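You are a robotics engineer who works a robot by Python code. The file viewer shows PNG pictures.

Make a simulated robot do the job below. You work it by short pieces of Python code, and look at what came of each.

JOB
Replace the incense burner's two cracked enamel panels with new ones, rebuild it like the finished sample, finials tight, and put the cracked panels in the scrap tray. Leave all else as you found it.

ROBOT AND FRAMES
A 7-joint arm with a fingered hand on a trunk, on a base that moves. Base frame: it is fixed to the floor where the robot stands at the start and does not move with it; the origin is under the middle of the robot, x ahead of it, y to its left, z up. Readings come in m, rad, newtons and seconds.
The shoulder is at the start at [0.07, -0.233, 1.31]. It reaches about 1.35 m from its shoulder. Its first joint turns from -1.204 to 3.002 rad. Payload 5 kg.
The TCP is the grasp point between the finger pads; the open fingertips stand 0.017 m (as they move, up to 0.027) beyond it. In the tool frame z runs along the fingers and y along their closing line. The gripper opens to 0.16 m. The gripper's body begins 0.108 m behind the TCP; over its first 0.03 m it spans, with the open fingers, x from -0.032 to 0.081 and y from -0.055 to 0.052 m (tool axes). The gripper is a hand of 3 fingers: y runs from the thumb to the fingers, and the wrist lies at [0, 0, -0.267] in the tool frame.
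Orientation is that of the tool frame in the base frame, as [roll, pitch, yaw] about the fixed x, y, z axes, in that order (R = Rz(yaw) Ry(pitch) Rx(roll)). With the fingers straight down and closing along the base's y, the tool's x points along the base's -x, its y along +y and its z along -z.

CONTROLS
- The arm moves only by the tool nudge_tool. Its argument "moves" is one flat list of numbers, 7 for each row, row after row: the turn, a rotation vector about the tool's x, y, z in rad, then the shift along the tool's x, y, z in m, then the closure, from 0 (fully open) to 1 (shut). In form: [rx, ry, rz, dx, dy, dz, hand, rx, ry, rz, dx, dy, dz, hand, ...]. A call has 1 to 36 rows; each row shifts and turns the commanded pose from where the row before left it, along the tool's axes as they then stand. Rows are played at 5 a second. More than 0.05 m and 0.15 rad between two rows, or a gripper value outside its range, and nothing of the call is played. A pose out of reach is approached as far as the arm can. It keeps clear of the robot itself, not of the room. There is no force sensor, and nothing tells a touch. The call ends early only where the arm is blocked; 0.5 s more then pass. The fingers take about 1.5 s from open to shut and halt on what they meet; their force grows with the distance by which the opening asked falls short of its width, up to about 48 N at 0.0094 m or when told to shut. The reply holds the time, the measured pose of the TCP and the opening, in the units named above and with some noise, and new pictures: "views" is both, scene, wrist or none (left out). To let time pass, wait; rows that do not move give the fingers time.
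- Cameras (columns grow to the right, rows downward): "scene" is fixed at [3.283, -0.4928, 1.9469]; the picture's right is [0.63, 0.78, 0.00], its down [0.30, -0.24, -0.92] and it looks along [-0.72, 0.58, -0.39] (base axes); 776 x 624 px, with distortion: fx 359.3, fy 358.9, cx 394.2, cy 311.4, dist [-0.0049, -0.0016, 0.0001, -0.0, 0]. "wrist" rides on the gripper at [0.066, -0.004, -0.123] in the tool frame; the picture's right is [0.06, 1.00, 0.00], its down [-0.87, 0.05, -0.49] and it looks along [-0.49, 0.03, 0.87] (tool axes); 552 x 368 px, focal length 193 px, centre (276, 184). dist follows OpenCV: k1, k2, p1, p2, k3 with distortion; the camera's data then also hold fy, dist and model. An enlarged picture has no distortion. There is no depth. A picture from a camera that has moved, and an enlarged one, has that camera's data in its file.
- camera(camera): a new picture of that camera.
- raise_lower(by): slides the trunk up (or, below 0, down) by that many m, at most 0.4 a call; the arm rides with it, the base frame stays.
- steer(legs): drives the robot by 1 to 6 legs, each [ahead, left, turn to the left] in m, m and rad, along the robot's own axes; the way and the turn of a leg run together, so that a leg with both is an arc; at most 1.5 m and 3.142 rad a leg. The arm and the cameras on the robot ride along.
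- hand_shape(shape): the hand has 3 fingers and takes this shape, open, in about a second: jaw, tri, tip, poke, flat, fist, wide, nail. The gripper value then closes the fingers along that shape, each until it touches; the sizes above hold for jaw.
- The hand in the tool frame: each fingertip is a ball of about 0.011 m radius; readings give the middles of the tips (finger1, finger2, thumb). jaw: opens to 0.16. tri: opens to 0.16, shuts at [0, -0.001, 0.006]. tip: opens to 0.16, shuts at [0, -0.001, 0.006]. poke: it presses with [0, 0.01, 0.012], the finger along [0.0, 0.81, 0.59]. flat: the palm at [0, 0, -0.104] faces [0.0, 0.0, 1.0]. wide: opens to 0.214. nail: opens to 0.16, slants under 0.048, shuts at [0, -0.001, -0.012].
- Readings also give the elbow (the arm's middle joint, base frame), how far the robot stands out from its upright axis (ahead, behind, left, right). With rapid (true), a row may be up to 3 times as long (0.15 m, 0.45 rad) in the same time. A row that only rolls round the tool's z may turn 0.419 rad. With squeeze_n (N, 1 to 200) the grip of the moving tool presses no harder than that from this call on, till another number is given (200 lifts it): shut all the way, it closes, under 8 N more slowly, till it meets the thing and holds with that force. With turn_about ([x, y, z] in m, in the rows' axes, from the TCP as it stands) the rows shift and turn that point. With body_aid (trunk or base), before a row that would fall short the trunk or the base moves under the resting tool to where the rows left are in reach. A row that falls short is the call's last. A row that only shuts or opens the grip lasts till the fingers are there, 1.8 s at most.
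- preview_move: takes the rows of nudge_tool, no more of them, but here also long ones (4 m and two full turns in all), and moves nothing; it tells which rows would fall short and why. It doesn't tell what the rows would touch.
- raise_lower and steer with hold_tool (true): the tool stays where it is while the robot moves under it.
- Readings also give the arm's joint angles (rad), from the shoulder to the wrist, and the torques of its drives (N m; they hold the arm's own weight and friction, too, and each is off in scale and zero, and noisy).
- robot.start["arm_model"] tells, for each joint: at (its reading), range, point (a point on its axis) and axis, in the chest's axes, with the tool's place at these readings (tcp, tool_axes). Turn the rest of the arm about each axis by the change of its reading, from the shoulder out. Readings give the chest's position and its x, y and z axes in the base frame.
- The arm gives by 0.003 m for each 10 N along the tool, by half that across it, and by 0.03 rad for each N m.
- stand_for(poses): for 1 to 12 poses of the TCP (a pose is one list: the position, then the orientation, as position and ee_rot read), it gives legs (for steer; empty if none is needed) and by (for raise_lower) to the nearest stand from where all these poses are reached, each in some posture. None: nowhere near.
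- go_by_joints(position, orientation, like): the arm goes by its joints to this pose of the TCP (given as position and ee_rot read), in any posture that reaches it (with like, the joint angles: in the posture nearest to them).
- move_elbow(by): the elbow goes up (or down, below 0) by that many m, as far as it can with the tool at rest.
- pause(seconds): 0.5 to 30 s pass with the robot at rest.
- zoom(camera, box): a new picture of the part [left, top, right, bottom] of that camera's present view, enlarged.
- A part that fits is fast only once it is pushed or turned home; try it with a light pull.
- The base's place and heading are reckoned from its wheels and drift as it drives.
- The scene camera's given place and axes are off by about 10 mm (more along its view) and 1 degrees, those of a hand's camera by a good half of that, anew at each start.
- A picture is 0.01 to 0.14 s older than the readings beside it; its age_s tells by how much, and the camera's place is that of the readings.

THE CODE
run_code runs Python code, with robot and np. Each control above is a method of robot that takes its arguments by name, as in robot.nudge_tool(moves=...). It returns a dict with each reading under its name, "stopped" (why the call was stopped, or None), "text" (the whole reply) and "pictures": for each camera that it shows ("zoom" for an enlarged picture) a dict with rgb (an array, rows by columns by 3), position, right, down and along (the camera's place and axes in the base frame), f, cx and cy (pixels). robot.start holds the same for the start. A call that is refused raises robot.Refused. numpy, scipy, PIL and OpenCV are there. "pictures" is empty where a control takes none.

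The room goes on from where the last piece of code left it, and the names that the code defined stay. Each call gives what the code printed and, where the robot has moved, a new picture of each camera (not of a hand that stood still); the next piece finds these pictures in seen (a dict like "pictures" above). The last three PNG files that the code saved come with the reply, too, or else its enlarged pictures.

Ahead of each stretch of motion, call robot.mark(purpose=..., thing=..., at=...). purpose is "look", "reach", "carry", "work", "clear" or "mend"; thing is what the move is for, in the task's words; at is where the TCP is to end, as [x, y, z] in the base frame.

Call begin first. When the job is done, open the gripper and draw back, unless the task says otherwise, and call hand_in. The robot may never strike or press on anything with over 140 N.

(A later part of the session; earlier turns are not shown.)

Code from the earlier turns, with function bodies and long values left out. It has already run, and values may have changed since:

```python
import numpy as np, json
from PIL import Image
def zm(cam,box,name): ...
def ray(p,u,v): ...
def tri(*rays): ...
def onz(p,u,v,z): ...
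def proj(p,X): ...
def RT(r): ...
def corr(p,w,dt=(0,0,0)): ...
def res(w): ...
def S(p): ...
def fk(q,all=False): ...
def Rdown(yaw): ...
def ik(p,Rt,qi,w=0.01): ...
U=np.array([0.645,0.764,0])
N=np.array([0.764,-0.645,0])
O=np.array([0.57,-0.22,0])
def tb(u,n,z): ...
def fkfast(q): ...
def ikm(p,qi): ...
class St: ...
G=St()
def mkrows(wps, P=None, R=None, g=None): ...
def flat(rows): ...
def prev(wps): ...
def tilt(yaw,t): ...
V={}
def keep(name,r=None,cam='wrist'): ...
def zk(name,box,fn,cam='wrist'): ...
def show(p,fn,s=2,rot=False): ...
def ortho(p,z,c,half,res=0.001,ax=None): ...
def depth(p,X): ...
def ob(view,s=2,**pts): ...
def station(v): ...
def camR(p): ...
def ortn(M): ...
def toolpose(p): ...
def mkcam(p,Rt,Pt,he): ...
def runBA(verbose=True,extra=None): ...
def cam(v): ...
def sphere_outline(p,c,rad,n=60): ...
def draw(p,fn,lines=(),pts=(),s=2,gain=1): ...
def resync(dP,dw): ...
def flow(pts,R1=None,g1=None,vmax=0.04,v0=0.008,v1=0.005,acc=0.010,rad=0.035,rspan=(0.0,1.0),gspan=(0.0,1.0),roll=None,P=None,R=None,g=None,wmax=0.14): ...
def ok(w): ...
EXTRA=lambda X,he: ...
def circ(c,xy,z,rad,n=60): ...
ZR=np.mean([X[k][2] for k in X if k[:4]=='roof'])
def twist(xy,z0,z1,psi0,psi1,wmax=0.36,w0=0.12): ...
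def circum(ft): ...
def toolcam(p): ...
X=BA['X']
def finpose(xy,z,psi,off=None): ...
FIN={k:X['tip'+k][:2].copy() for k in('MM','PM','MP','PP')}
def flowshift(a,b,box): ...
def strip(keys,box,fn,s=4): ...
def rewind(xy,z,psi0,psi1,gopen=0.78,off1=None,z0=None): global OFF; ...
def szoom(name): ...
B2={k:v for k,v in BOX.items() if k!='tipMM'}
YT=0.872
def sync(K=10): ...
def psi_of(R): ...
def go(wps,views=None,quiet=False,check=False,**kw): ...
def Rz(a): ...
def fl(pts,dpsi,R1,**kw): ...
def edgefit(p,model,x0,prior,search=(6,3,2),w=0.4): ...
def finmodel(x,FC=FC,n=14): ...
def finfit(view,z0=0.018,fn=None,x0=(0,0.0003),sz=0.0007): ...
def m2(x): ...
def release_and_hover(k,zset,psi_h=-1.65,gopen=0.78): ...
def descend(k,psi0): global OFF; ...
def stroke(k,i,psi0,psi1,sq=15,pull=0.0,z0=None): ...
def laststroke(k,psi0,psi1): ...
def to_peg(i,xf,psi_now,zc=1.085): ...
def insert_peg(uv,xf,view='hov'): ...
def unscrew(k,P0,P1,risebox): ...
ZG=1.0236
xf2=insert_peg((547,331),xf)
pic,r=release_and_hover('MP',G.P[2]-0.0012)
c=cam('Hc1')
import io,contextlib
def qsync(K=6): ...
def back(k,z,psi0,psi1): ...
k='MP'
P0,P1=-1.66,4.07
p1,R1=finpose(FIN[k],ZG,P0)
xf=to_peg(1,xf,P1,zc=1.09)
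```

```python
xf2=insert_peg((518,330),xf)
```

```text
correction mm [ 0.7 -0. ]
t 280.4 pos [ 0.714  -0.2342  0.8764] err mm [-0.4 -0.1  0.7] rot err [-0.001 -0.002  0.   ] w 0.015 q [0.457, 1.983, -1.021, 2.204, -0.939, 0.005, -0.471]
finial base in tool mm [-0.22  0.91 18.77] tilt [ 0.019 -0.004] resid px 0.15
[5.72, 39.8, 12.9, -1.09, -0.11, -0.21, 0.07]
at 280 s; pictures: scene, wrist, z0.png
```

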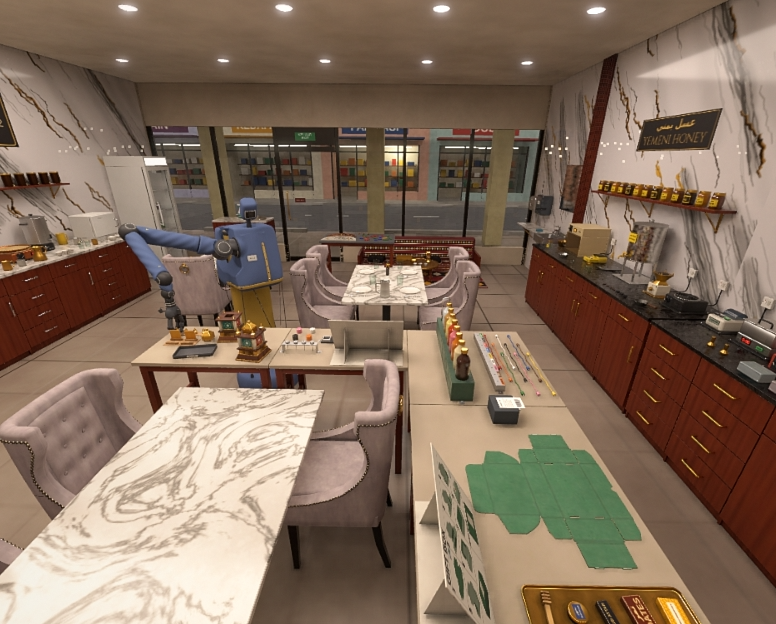

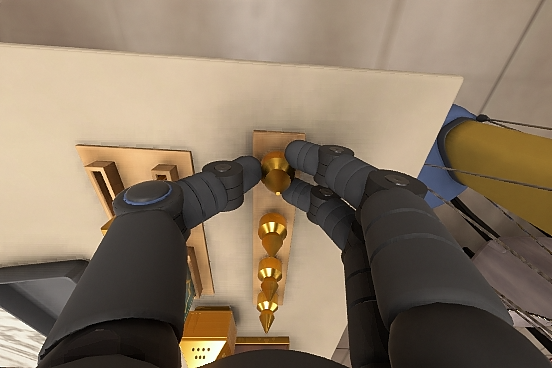

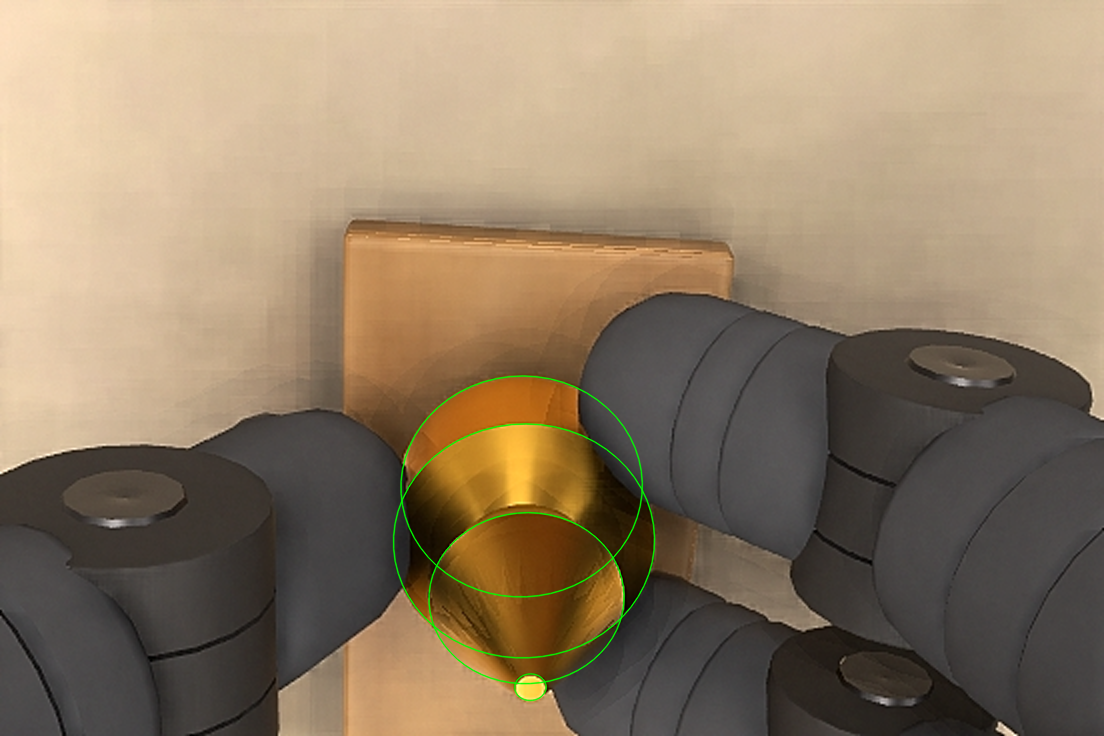

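```python
pp=G.P-[0,0,0.0012]
go([dict(p=pp,n=1),dict(n=1)],quiet=True)
robot.mark(purpose='clear',thing='finial',at=(pp+[0,0,0.05]).tolist())
go([dict(g=0.78,n=1)],quiet=True);qsync()
CB=np.mean([FIN[k] for k in FIN],axis=0);ex=(FIN['PM']-FIN['MM']+FIN['PP']-FIN['MP']);ey=(FIN['MP']-FIN['MM']+FIN['PP']-FIN['PM'])
YX=(np.arctan2(ex[1],ex[0])+np.arctan2(ey[1],ey[0])-np.pi/2)/2;print(CB,YX,np.linalg.norm(ex)/2,np.linalg.norm(ey)/2)
ph=np.array([*CB,1.06])
robot.mark(purpose='reach',thing="burner's top plate",at=[*CB,1.0115])
w=fl([[pp[0],pp[1],1.10],[ph[0],ph[1],1.10],ph],YX-YT,Rdown(YX),g1=0.04,rad=[0.08,0.035],rspan=(0.2,0.9),gspan=(0.2,0.75),wmax=0.2,v0=0.008)+[dict(n=2)]
r=go(w,views='wrist',rapid=True,check=True);print(r['fingertips'],qsync());keep('Ra',r)
show(zk('Ra1',[156,60,396,220],None),'z1.png')
```

```text
[0.9825 0.042 ] -0.6193213596083971 0.09214681204000576 0.09201384771098545
t 286.4 pos [0.9822 0.042  1.0605] err mm [-0.3 -0.   0.5] rot err [-0.001  0.003 -0.002] w 0.1543 q [-0.532, 2.32, 0.358, 2.129, -0.976, 0.368, 1.681]
[[0.0152, 0.0873, 0.0065], [-0.015, 0.0867, 0.0064], [0.0003, -0.0888, 0.0051]] [ 0.2  0.1 -0.3]
at 286 s; pictures: scene, wrist, z1.png
```

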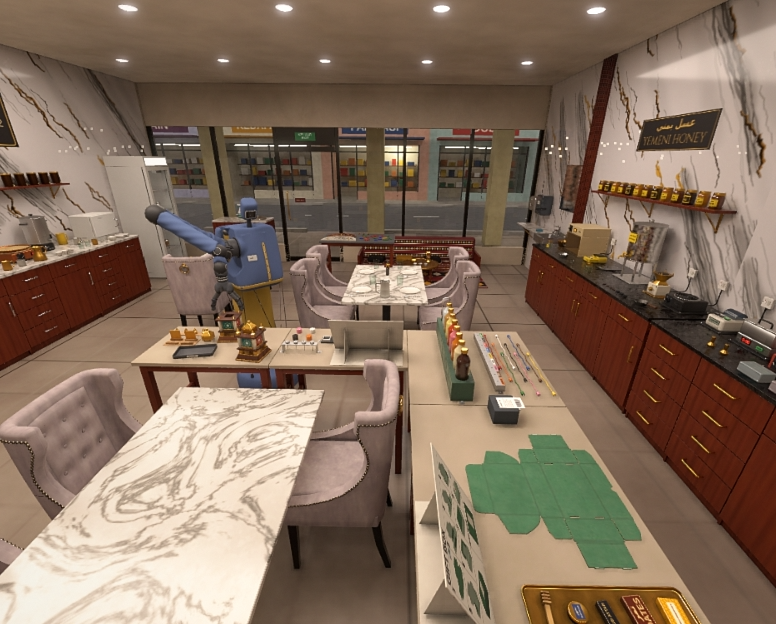

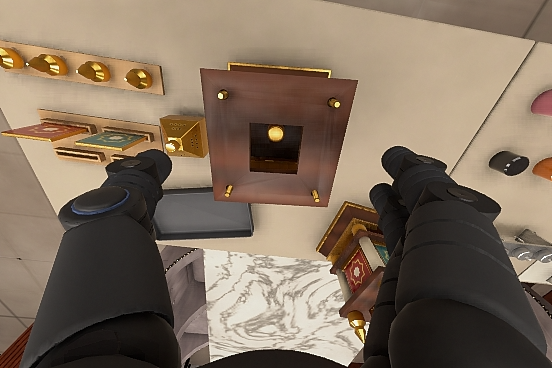

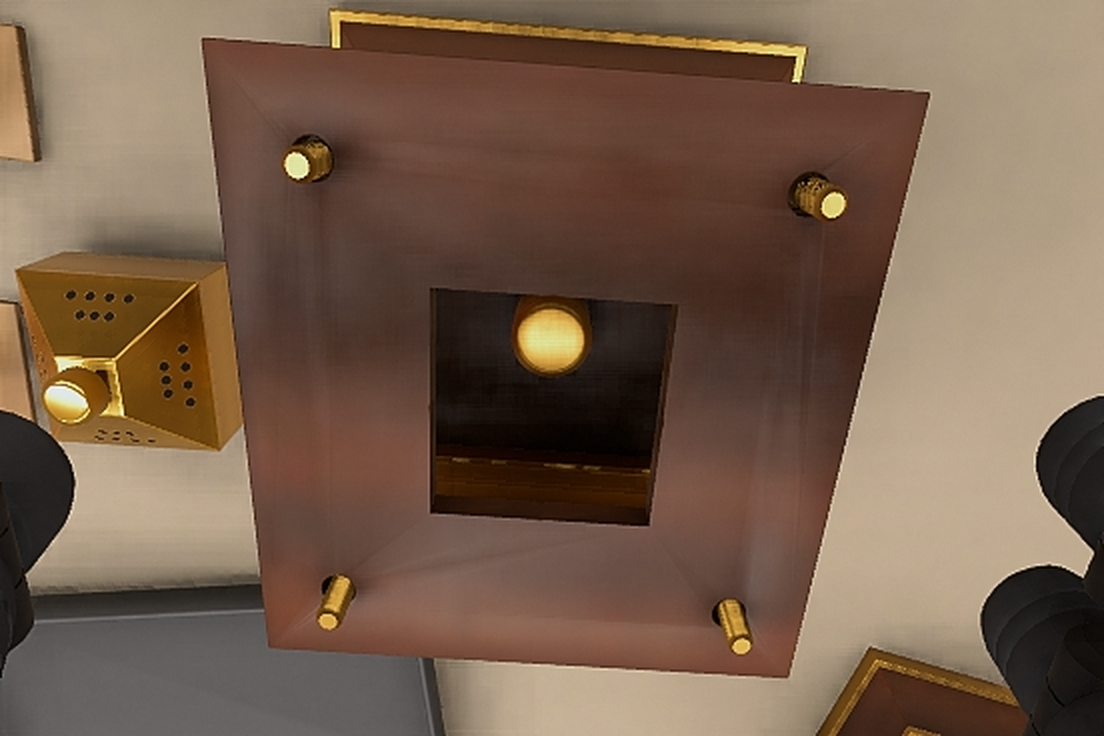

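```python
c=cam('Ra1')
def sqfit(P):
    # P in order MM, MP, PP, PM -> centre, yaw, sides
    P=np.array(P)[:,:2];ex=(P[3]-P[0]+P[2]-P[1])/2;ey=(P[1]-P[0]+P[2]-P[3])/2
    return P.mean(0),round((np.arctan2(ex[1],ex[0])+np.arctan2(ey[1],ey[0])-np.pi/2)/2,4),round(np.linalg.norm(ex),4),round(np.linalg.norm(ey),4)
print('plate',sqfit([onz(c,u/2,v/2,ZR) for u,v in[(202,38),(929,93),(789,677),(268,647)]]))
print('hole',sqfit([onz(c,u/2,v/2,ZR) for u,v in[(430,288),(679,305),(649,525),(430,513)]]))
for z in(1.018,1.0195,1.021): print('studs',z,sqfit([onz(c,u/2,v/2,z) for u,v in[(296.5,166),(833,205),(740.5,645),(328.5,620.5)]]))
print(c['tool'][1],psi_of(c['tool'][0]))
```

```text
plate (array([0.9819, 0.0416]), np.float64(-0.621), np.float64(0.128), np.float64(0.1283))
hole (array([0.982 , 0.0416]), np.float64(-0.6202), np.float64(0.049), np.float64(0.0493))
studs 1.018 (array([0.9827, 0.0419]), np.float64(-0.6223), np.float64(0.093), np.float64(0.093))
studs 1.0195 (array([0.9822, 0.0422]), np.float64(-0.6223), np.float64(0.0921), np.float64(0.0922))
studs 1.021 (array([0.9818, 0.0425]), np.float64(-0.6223), np.float64(0.0913), np.float64(0.0913))
[0.9819 0.043  1.0611] -0.6207276206704745
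at 286 s; pictures: none, as the robot has not moved
```

```python
RP=Rdown(-0.621);PLT=np.array([0.9821,0.0415,1.0098])+RP@np.array([0,0.0008,0])
r=go(flow([PLT],R1=RP,g1=0.10,vmax=0.02,v0=0.008,v1=0.003,acc=0.006)+[dict(n=1)])
r=go([dict(g=1.0,n=1),dict(n=1)],squeeze_n=12);print(r['fingertips']);qsync()
zk('Rb1',[126,50,426,250],None)
robot.mark(purpose='carry',thing="burner's top plate",at=(PLT+[0,0,0.022]).tolist())
r=go(flow([G.P+[0,0,0.022]],vmax=0.006,v0=0.002,v1=0.003,acc=0.002)+[dict(n=1)],views='wrist');print(r['fingertips'],r['joint torques'])
zk('Rc1',[126,50,426,250],None);show(V['Rb1'],'z0.png');show(V['Rc1'],'z1.png');szoom('S_rc');Image.fromarray(V['S_rc']['rgb']).save('z2.png')
```

```text
t 288.1 pos [0.9828 0.0416 1.0105] err mm [ 0.2 -0.6  0.7] rot err [ 0.001  0.002 -0.001] w 0.1443 q [-0.618, 2.311, 0.351, 2.129, -0.927, 0.288, 1.689]
t 289.6 pos [0.983  0.0416 1.0104] err mm [ 0.4 -0.6  0.6] rot err [ 0.001  0.002 -0.001] w 0.1235 q [-0.616, 2.311, 0.351, 2.129, -0.927, 0.288, 1.689]
[[0.0153, 0.0709, 0.007], [-0.0152, 0.0715, 0.0066], [-0.0002, -0.0738, 0.0048]]
t 290.9 pos [0.9831 0.0415 1.0301] err mm [ 0.4 -0.6 -1.7] rot err [0.    0.003 0.004] w 0.122 q [-0.579, 2.314, 0.353, 2.129, -0.948, 0.323, 1.686]
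[[0.0153, 0.0709, 0.007], [-0.0152, 0.0715, 0.0066], [0.0009, -0.0748, 0.0057]] [31.64, 23.41, 12.99, -5.96, -0.56, -0.12, 0.04]
at 291 s; pictures: scene, wrist, z0.png, z1.png, z2.png
```

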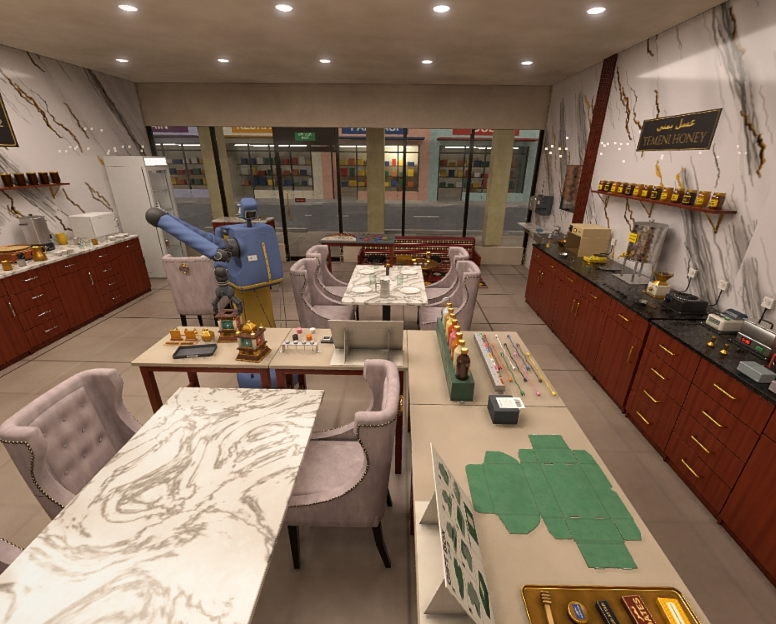

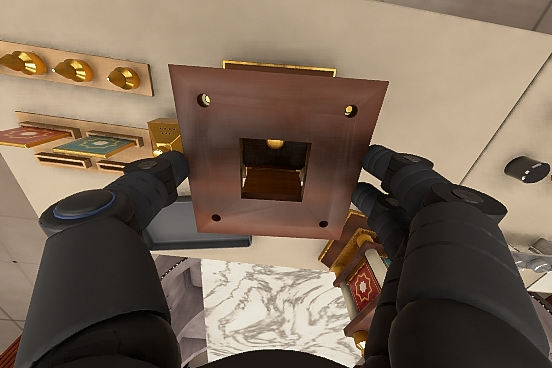

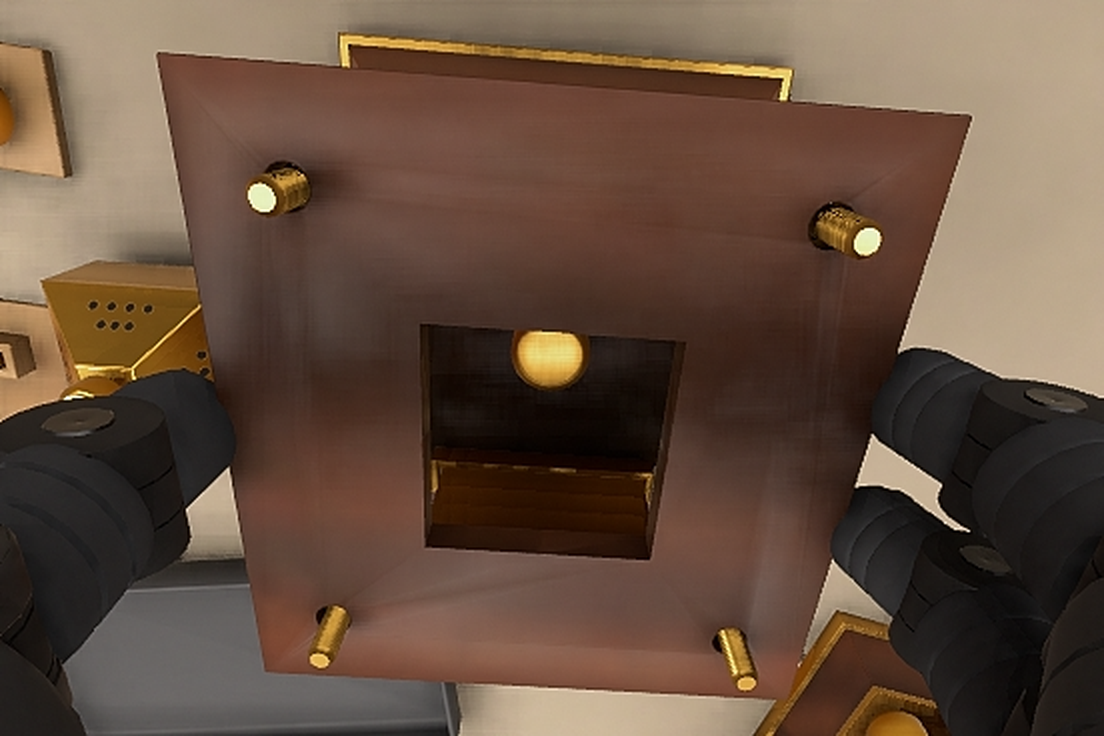

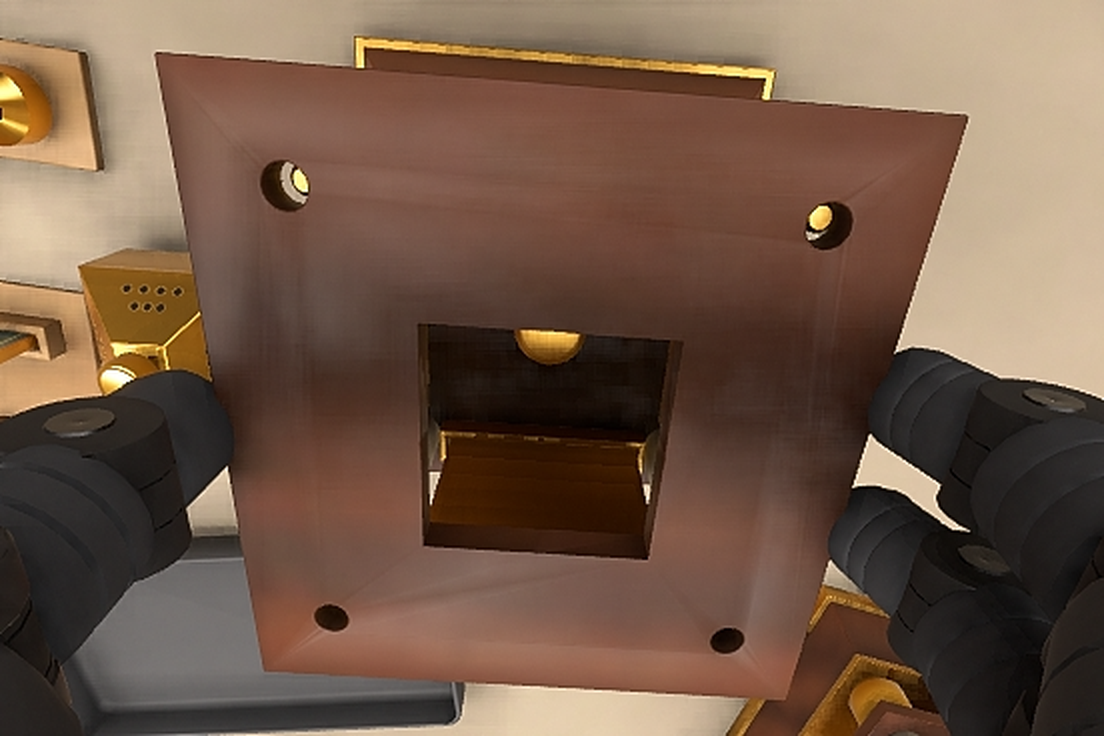

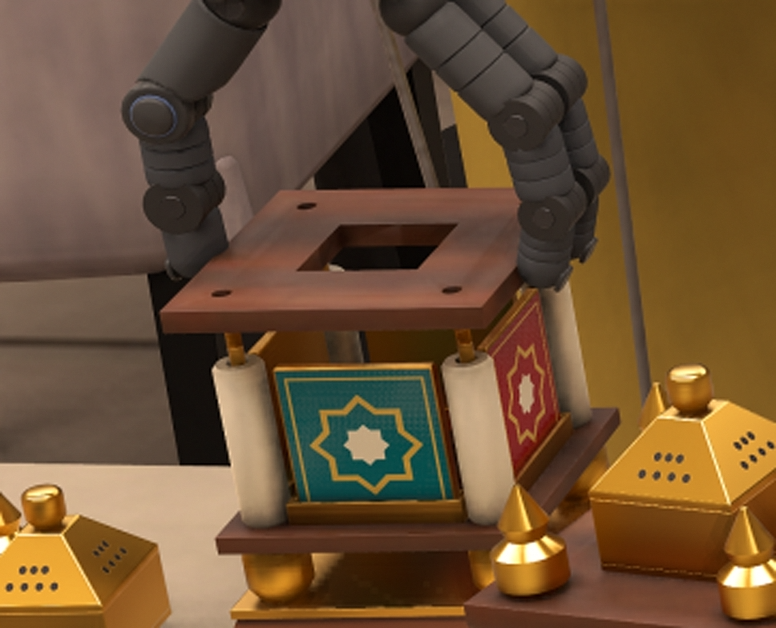

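```python
def un(P): d=np.array(P)-O;return np.array([d@U,d@N]).round(4)
c=cam('F');print('table corners',un(onz(c,290,298,0.85)),un(onz(c,173,241,0.85)))
c=cam('Ha');print('table corner',un(onz(c,263,289,0.85)))
print('rack',[un(X[k]) for k in('rkA','rkB','rkC','rkD')])
c=cam('A');print('tray rim A',[un(onz(c,u,v,0.875)) for u,v in[(184,222),(215,202),(266,245),(238,259)]])
c=cam('B');print('tray rim B',[un(onz(c,u,v,0.875)) for u,v in[(97,83),(160,64),(211,172)]])
Image.fromarray(np.hstack([ortho(cam('A'),0.875,tb(.2,.33,0),0.3,0.0008),ortho(cam('Ha'),0.85,tb(.2,.33,0),0.3,0.0008)])).save('z0.png')
```

```text
table corners [0.016  0.4781] [0.0143 0.0883]
table corner [0.012  0.4801]
rack [array([0.0774, 0.2775]), array([0.077 , 0.1883]), array([0.2714, 0.1872]), array([0.2722, 0.2758])]
tray rim A [array([0.238 , 0.4371]), array([0.2071, 0.3165]), array([0.4155, 0.2763]), array([0.4524, 0.3943])]
tray rim B [array([0.2364, 0.4381]), array([0.2149, 0.3143]), array([0.4268, 0.2784])]
at 291 s; pictures: z0.png
```

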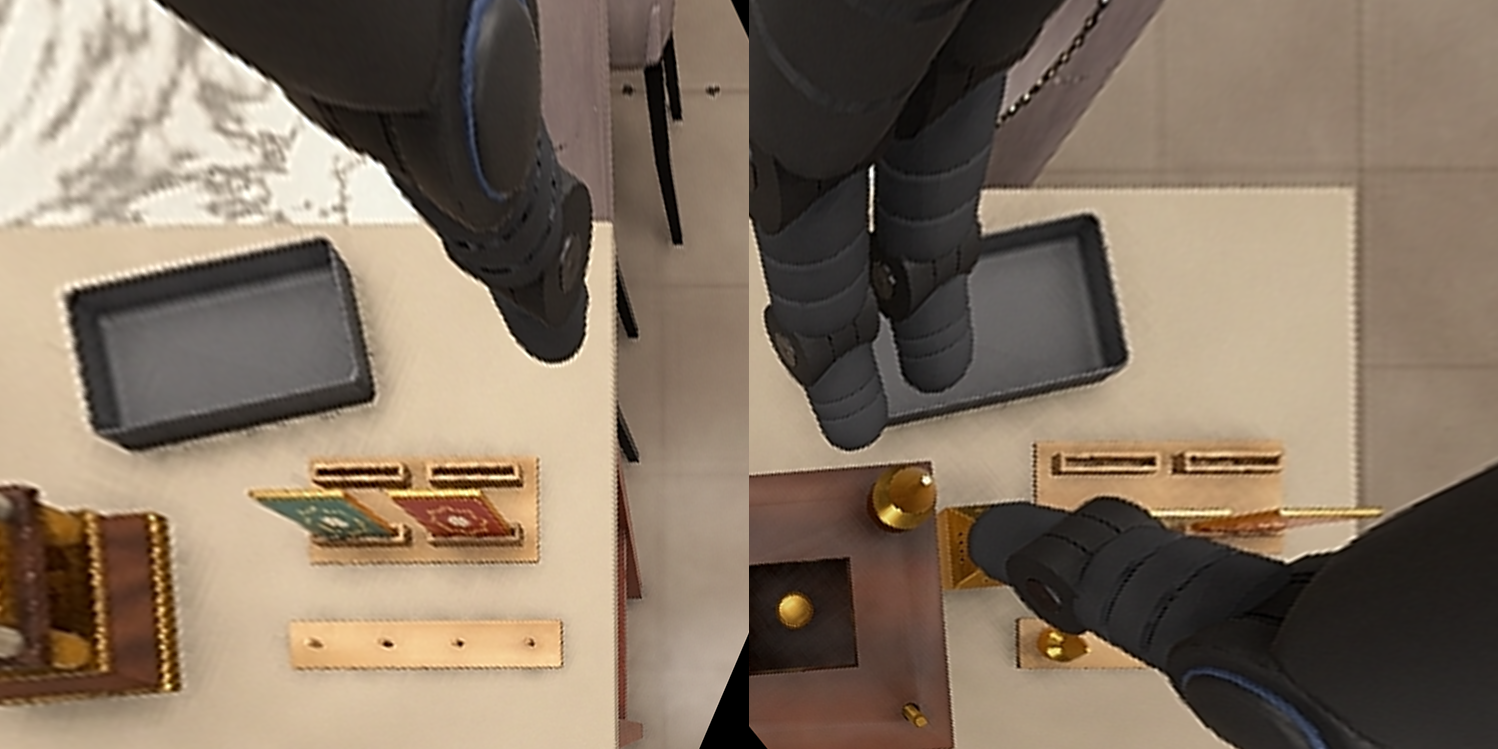

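```python
PT_=tb(0.098,0.385,0.8668);RT_=Rdown(-0.701)
robot.mark(purpose='carry',thing="burner's top plate",at=PT_.tolist())
w=fl([[G.P[0],G.P[1],1.075],[PT_[0],PT_[1],1.02],PT_+[0,0,0.004]],-0.08,RT_,rad=[0.03,0.08],vmax=0.035,v0=0.004,v1=0.003,acc=0.005,rspan=(0.1,0.7))+[dict(p=PT_,n=2),dict(n=1)]
r=go(w,views='wrist',check=True);print(r['fingertips'],r['joint torques'])
zk('Rd1',[126,50,426,250],None);show(V['Rd1'],'z1.png');V['S_rd']=zm('scene',[135,325,185,370],'z2.png')
```

```text
t 296.2 pos [ 0.9282 -0.3937  0.8674] err mm [ 0.9 -0.2  0.6] rot err [ 0.003 -0.     0.002] w 0.1214 q [-0.443, 1.908, -0.161, 1.56, -0.944, 0.307, 0.894]
[[0.0153, 0.0709, 0.007], [-0.0152, 0.0692, 0.0062], [0.0009, -0.0748, 0.0057]] [22.09, 45.65, 12.09, -5.58, -0.11, -0.6, 0.1]
at 296 s; pictures: scene, wrist, z1.png, z2.png
```

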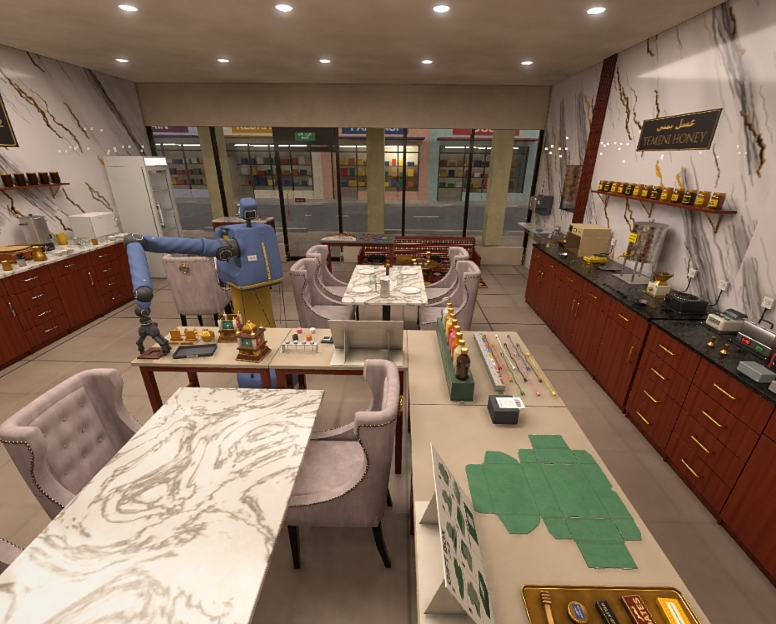

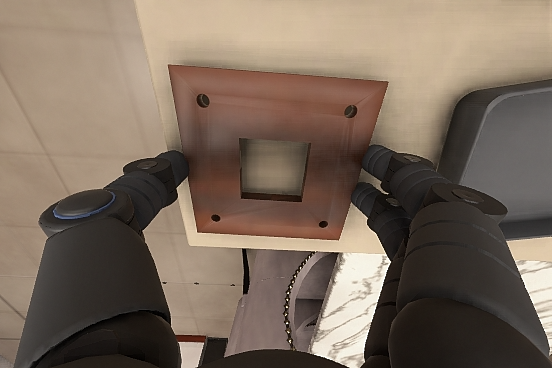

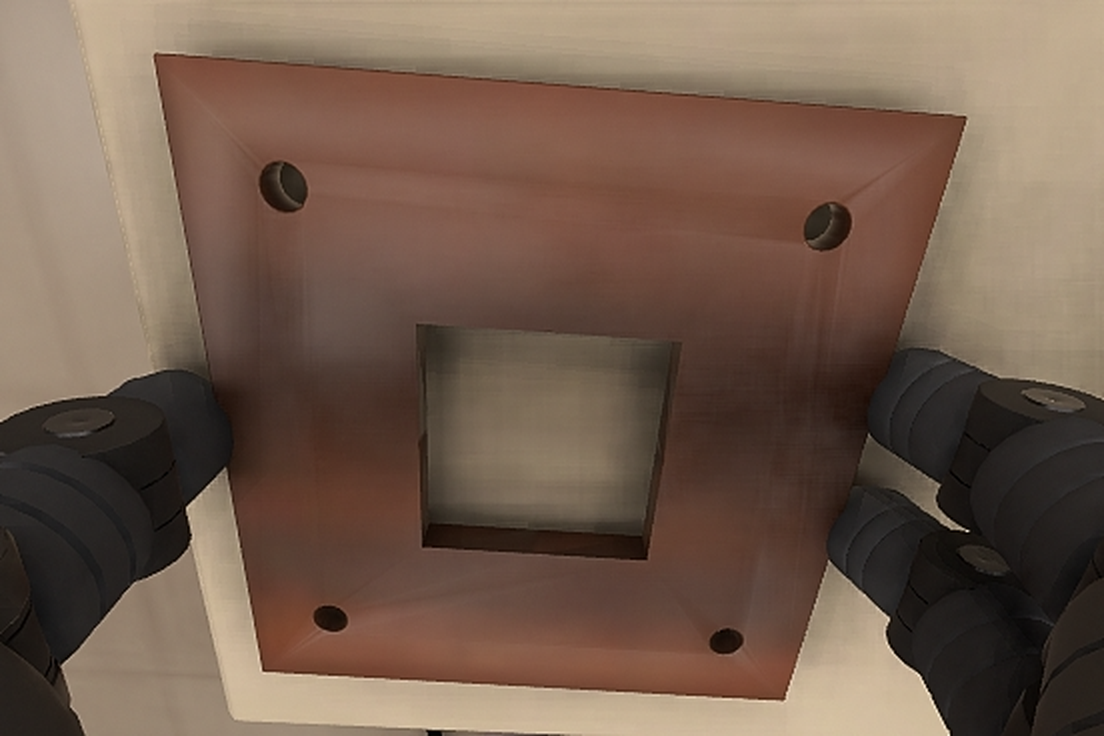

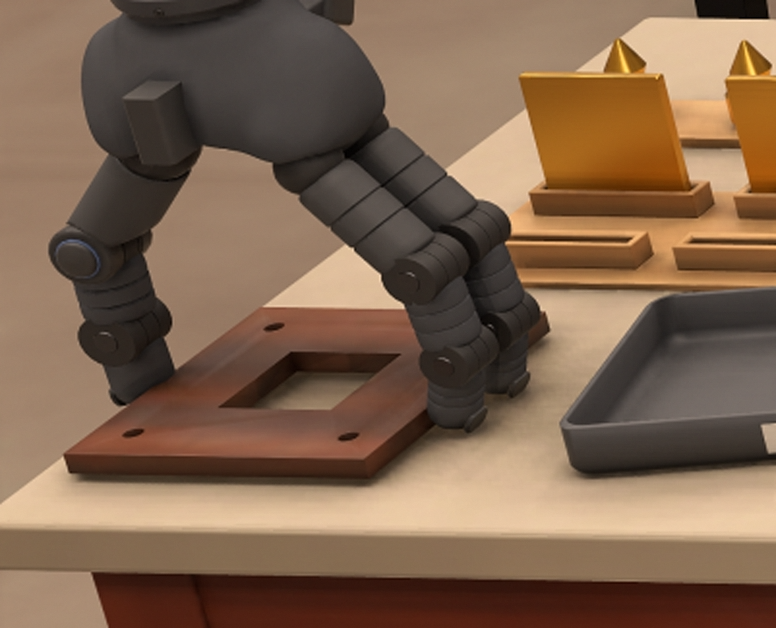

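```python
go([dict(p=G.P-[0,0,0.0012],n=1),dict(n=1)])
print(G.last['fingertips'],G.last['joint torques'])
robot.mark(purpose='clear',thing="burner's top plate",at=(G.P+[0,0,0.05]).tolist())
go([dict(g=0.10,n=1)]);qsync();PLT_SET=(G.P.copy(),G.R.copy())
zk('Re1',[126,50,426,250],None);show(V['Re1'],'z0.png')
EX=np.array([np.cos(-0.621),np.sin(-0.621),0]);EY=np.array([-EX[1],EX[0],0]);CB3=np.array([0.9823,0.0420,0])
ph=CB3-0.046*EY+[0,0,1.055]
robot.mark(purpose='reach',thing='cracked red panel',at=[ph[0],ph[1],0.985])
w=fl([[G.P[0],G.P[1],1.03],[ph[0],ph[1],1.095],ph],0.08,RP,g1=0.84,rad=[0.09,0.035],gspan=(0.15,0.8),v0=0.008)+[dict(n=2)]
r=go(w,views='wrist',check=True);print(r['fingertips'],qsync());keep('Sa',r)
show(zk('Sa1',[186,50,426,210],None),'z1.png');szoom('S_sa');Image.fromarray(V['S_sa']['rgb']).save('z2.png')
```

```text
t 296.7 pos [ 0.9282 -0.3936  0.8671] err mm [ 0.9 -0.1  1.5] rot err [ 0.007 -0.003  0.   ] w 0.1212 q [-0.44, 1.904, -0.164, 1.56, -0.942, 0.309, 0.894]
[[0.0147, 0.0697, 0.0064], [-0.0152, 0.0692, 0.0062], [0.0009, -0.0748, 0.0057]] [21.73, 43.34, 13.75, -5.54, -0.19, -0.09, 0.12]
t 298.2 pos [ 0.9272 -0.394   0.8652] err mm [-0.1 -0.5 -0.4] rot err [ 0.003  0.004 -0.001] w 0.1469 q [-0.445, 1.906, -0.161, 1.562, -0.944, 0.304, 0.897]
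t 302.4 pos [0.9556 0.0034 1.055 ] err mm [ 0.1 -1.2  0. ] rot err [ 0.    -0.    -0.004] w 0.0248 q [-0.456, 2.248, 0.279, 2.161, -1.009, 0.342, 1.623]
[[0.0148, 0.0234, 0.0064], [-0.0151, 0.0238, 0.0074], [-0.0001, -0.0248, 0.0048]] [ 0.1  0.3 -0.3]
at 302 s; pictures: scene, wrist, z0.png, z1.png, z2.png
```

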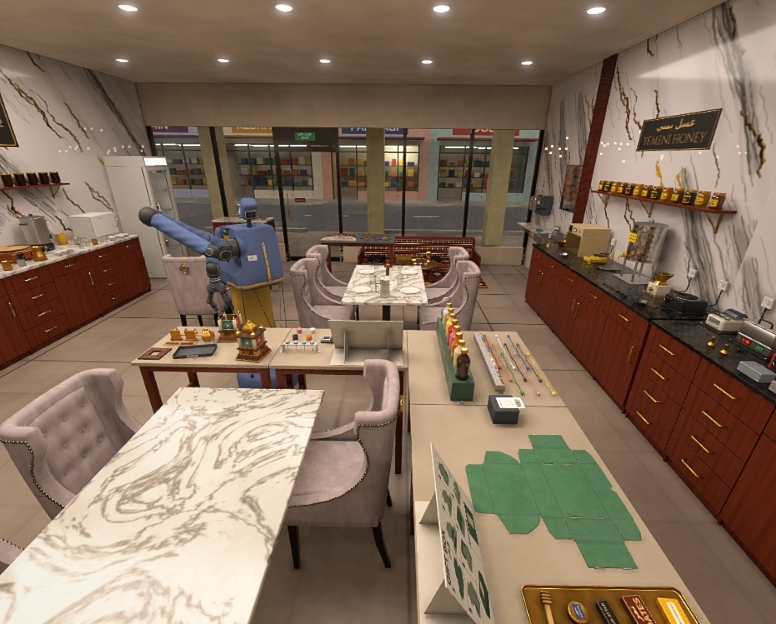

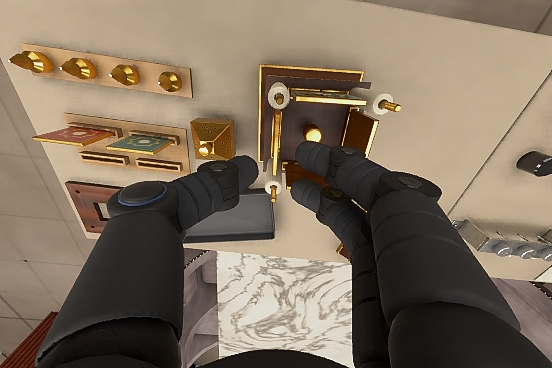

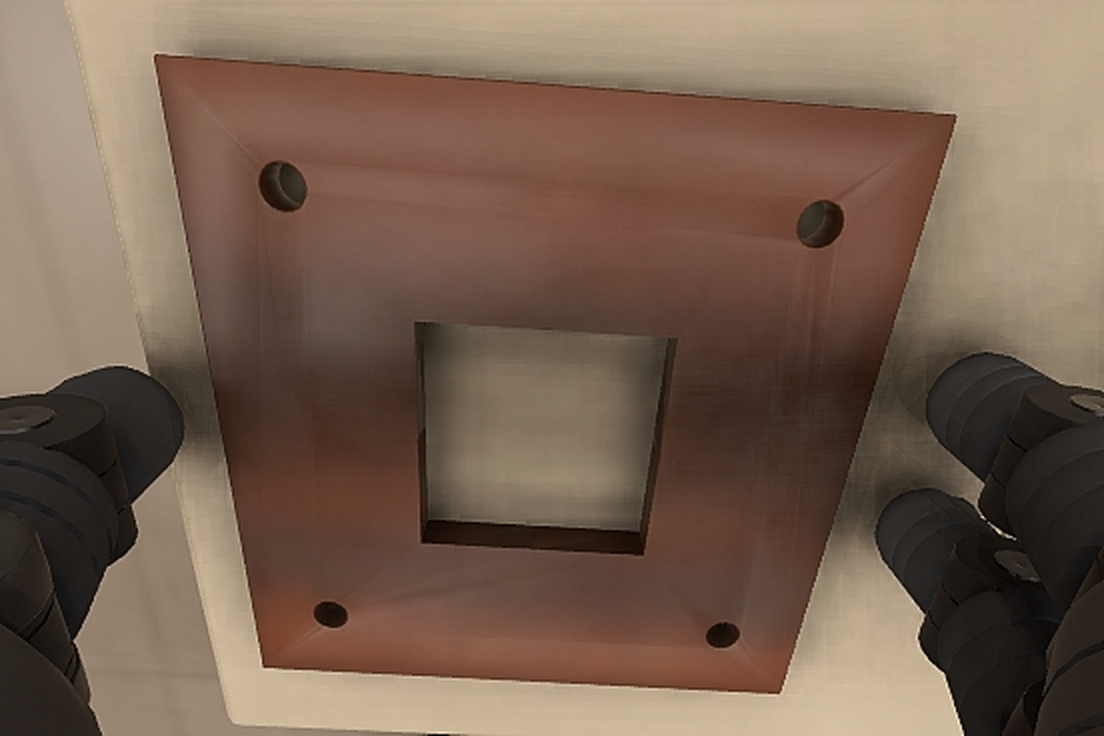

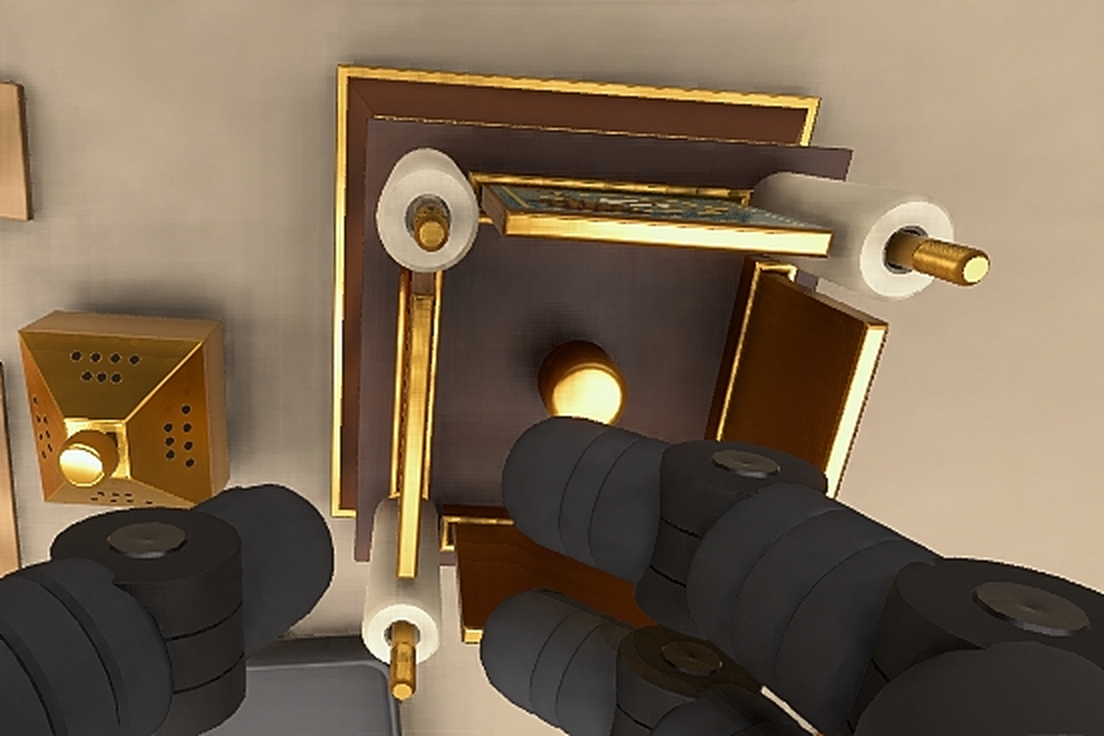

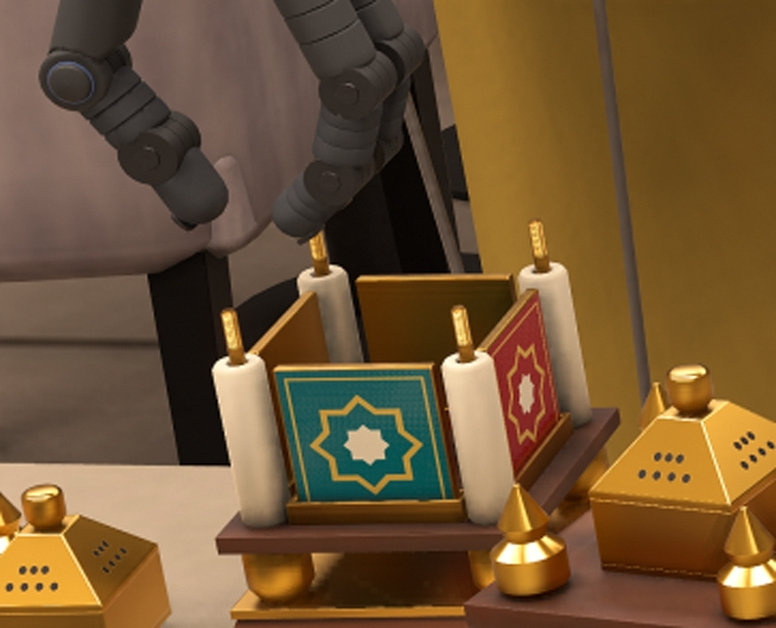

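```python
c=cam('Sa1')
def bl(P): d=np.array(P)-CB3;return np.array([d@EX,d@EY,P[2]])
print('studs',[bl(onz(c,u/2,v/2,1.0196)) for u,v in[(430,236),(976,268),(402,690)]])
cs=cam('S_sa')
print(tri(ray(c,505/2,236/2),ray(cs,356.5,280)),tri(ray(c,829/2,255/2),ray(cs,512.5,278)),tri(ray(c,976/2,268/2),ray(cs,535,220)),tri(ray(c,402/2,690/2),ray(cs,227.5,310)))
for z in(0.992,0.994):
  print(z,'red',[bl(onz(c,u/2,v/2,z)) for u,v in[(413,295),(434,295),(415,577),(398,576)]])
  print(z,'teal',[bl(onz(c,u/2,v/2,z)) for u,v in[(508,214),(831,231),(829,255),(505,236)]])
show(zk('Sa2',[236,78,356,158],None),'z0.png');show(zk('Sa3',[216,120,336,200],None),'z1.png');show(zk('Sa4',[300,75,420,155],None),'z2.png')
```

```text
studs [array([-0.0452, -0.0468,  1.0196]), array([-0.0459,  0.0455,  1.0196]), array([ 0.0463, -0.0465,  1.0196])]
(array([0.9287, 0.0415, 0.9935]), [0.00024068091168521612, 0.0002406809116852202]) (array([0.9656, 0.0941, 0.993 ]), [0.0007878174914063485, 0.0007878174914061762]) (array([0.9717, 0.1061, 1.0193]), [0.00019458869405860954, 0.00019458869405876105]) (array([ 0.993 , -0.0228,  1.0193]), [8.007878862759601e-05, 8.007878862763008e-05])
0.992 red [array([-0.0309, -0.049 ,  0.992 ]), array([-0.0312, -0.0447,  0.992 ]), array([ 0.0327, -0.0447,  0.992 ]), array([ 0.0327, -0.0487,  0.992 ])]
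0.992 teal [array([-0.047 , -0.0315,  0.992 ]), array([-0.0478,  0.0314,  0.992 ]), array([-0.0435,  0.0323,  0.992 ]), array([-0.043 , -0.0317,  0.992 ])]
0.994 red [array([-0.0313, -0.049 ,  0.994 ]), array([-0.0315, -0.0448,  0.994 ]), array([ 0.0317, -0.0447,  0.994 ]), array([ 0.0317, -0.0487,  0.994 ])]
0.994 teal [array([-0.0471, -0.0317,  0.994 ]), array([-0.0479,  0.0306,  0.994 ]), array([-0.0437,  0.0314,  0.994 ]), array([-0.0432, -0.0319,  0.994 ])]
at 302 s; pictures: z0.png, z1.png, z2.png
```

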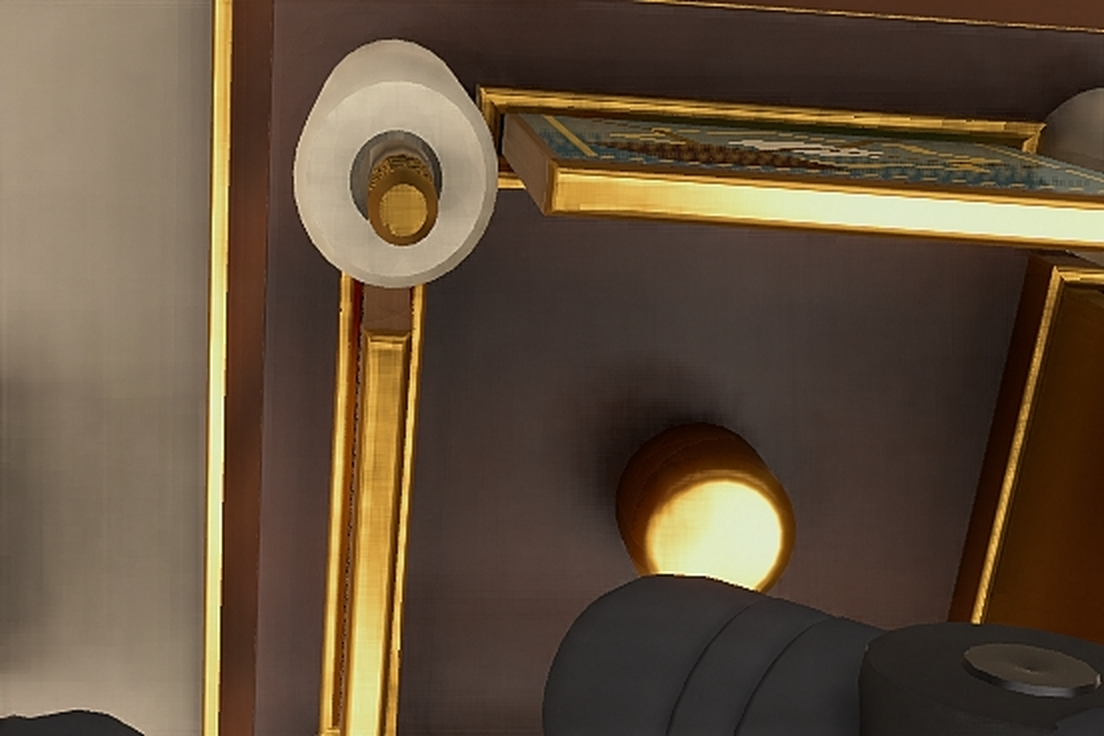

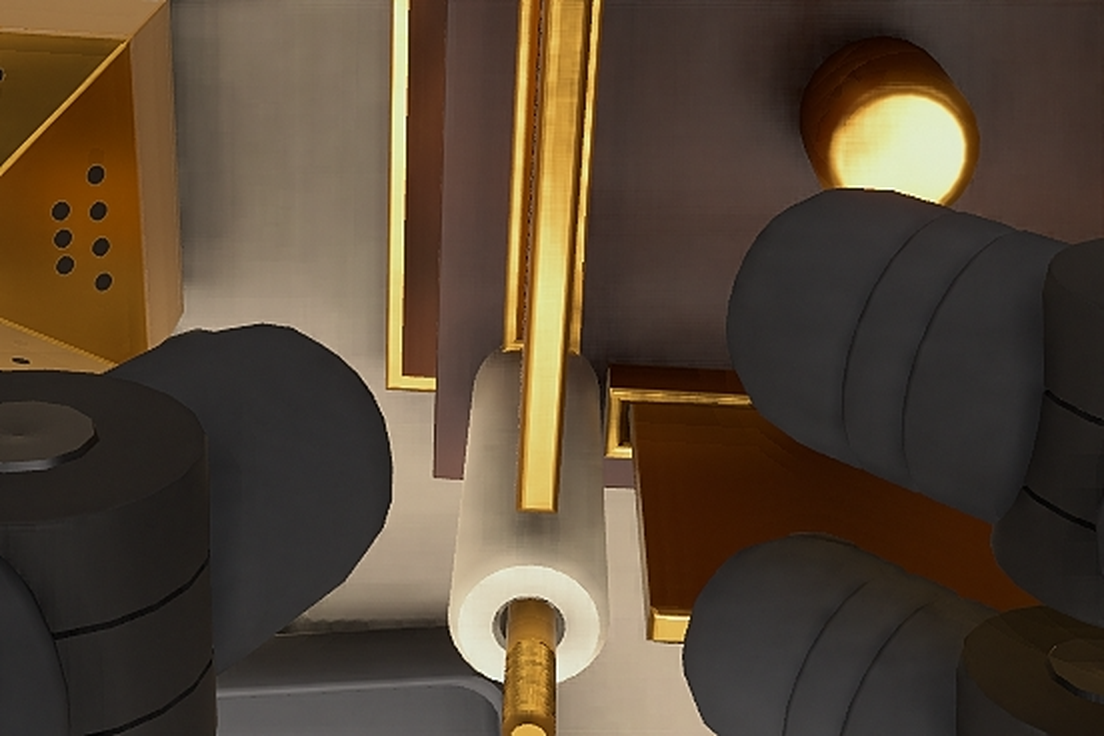

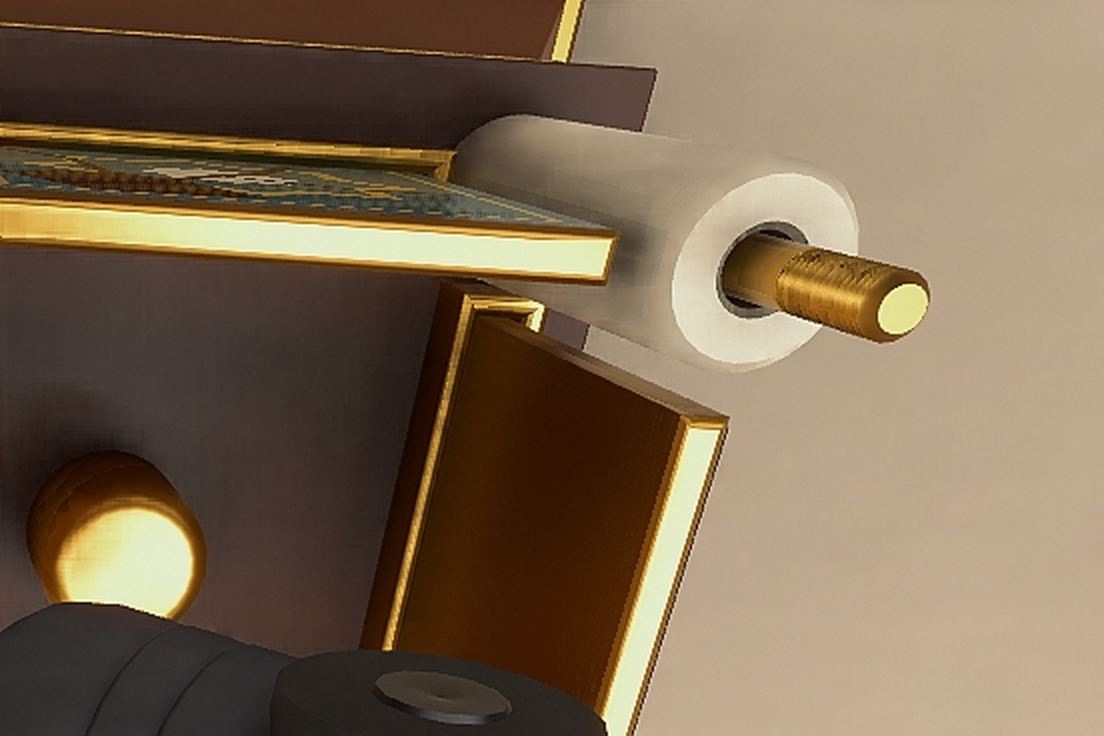

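```python
pg=CB3-0.0456*EY+0.0*EX+[0,0,0.9852]
r=go(flow([pg],g1=0.87,vmax=0.02,v0=0.008,v1=0.003,acc=0.006)+[dict(n=1)])
r=go([dict(g=1.0,n=1),dict(n=1)],squeeze_n=10);print(r['fingertips'],r['joint torques']);qsync()
zk('Sb1',[196,70,376,190+40],None)
robot.mark(purpose='carry',thing='cracked red panel',at=(pg+[0,0,0.025]).tolist())
r=go(flow([G.P+[0,0,0.025]],vmax=0.008,v0=0.002,v1=0.004,acc=0.002)+[dict(n=1)],views='wrist');print(r['fingertips'],r['joint torques'])
zk('Sc1',[196,70,376,230],None);show(V['Sb1'],'z0.png');show(V['Sc1'],'z1.png');szoom('S_sc');Image.fromarray(V['S_sc']['rgb']).save('z2.png')
```

```text
t 304.0 pos [0.9545 0.0055 0.9869] err mm [-1.3  0.6  1.7] rot err [ 0.001 -0.001 -0.003] w 0.0212 q [-0.583, 2.234, 0.276, 2.159, -0.939, 0.23, 1.634]
t 305.4 pos [0.9548 0.0054 0.9865] err mm [-1.   0.5  1.3] rot err [ 0.001 -0.001 -0.003] w 0.0028 q [-0.583, 2.234, 0.276, 2.159, -0.939, 0.23, 1.634]
[[0.0148, 0.0102, 0.0061], [-0.0153, 0.0115, 0.006], [0.0001, -0.0121, 0.0041]] [30.41, 25.44, 13.77, -3.98, -0.41, -0.01, 0.2]
t 306.9 pos [0.956  0.0061 1.0103] err mm [0.3 1.3 0.1] rot err [ 0.    -0.001 -0.003] w 0.0027 q [-0.536, 2.238, 0.276, 2.162, -0.963, 0.269, 1.632]
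[[0.0148, 0.0114, 0.0061], [-0.0153, 0.0115, 0.006], [0.0001, -0.0121, 0.0041]] [28.2, 27.96, 13.93, -4.41, -0.21, -0.22, -0.05]
at 307 s; pictures: scene, wrist, z0.png, z1.png, z2.png
```

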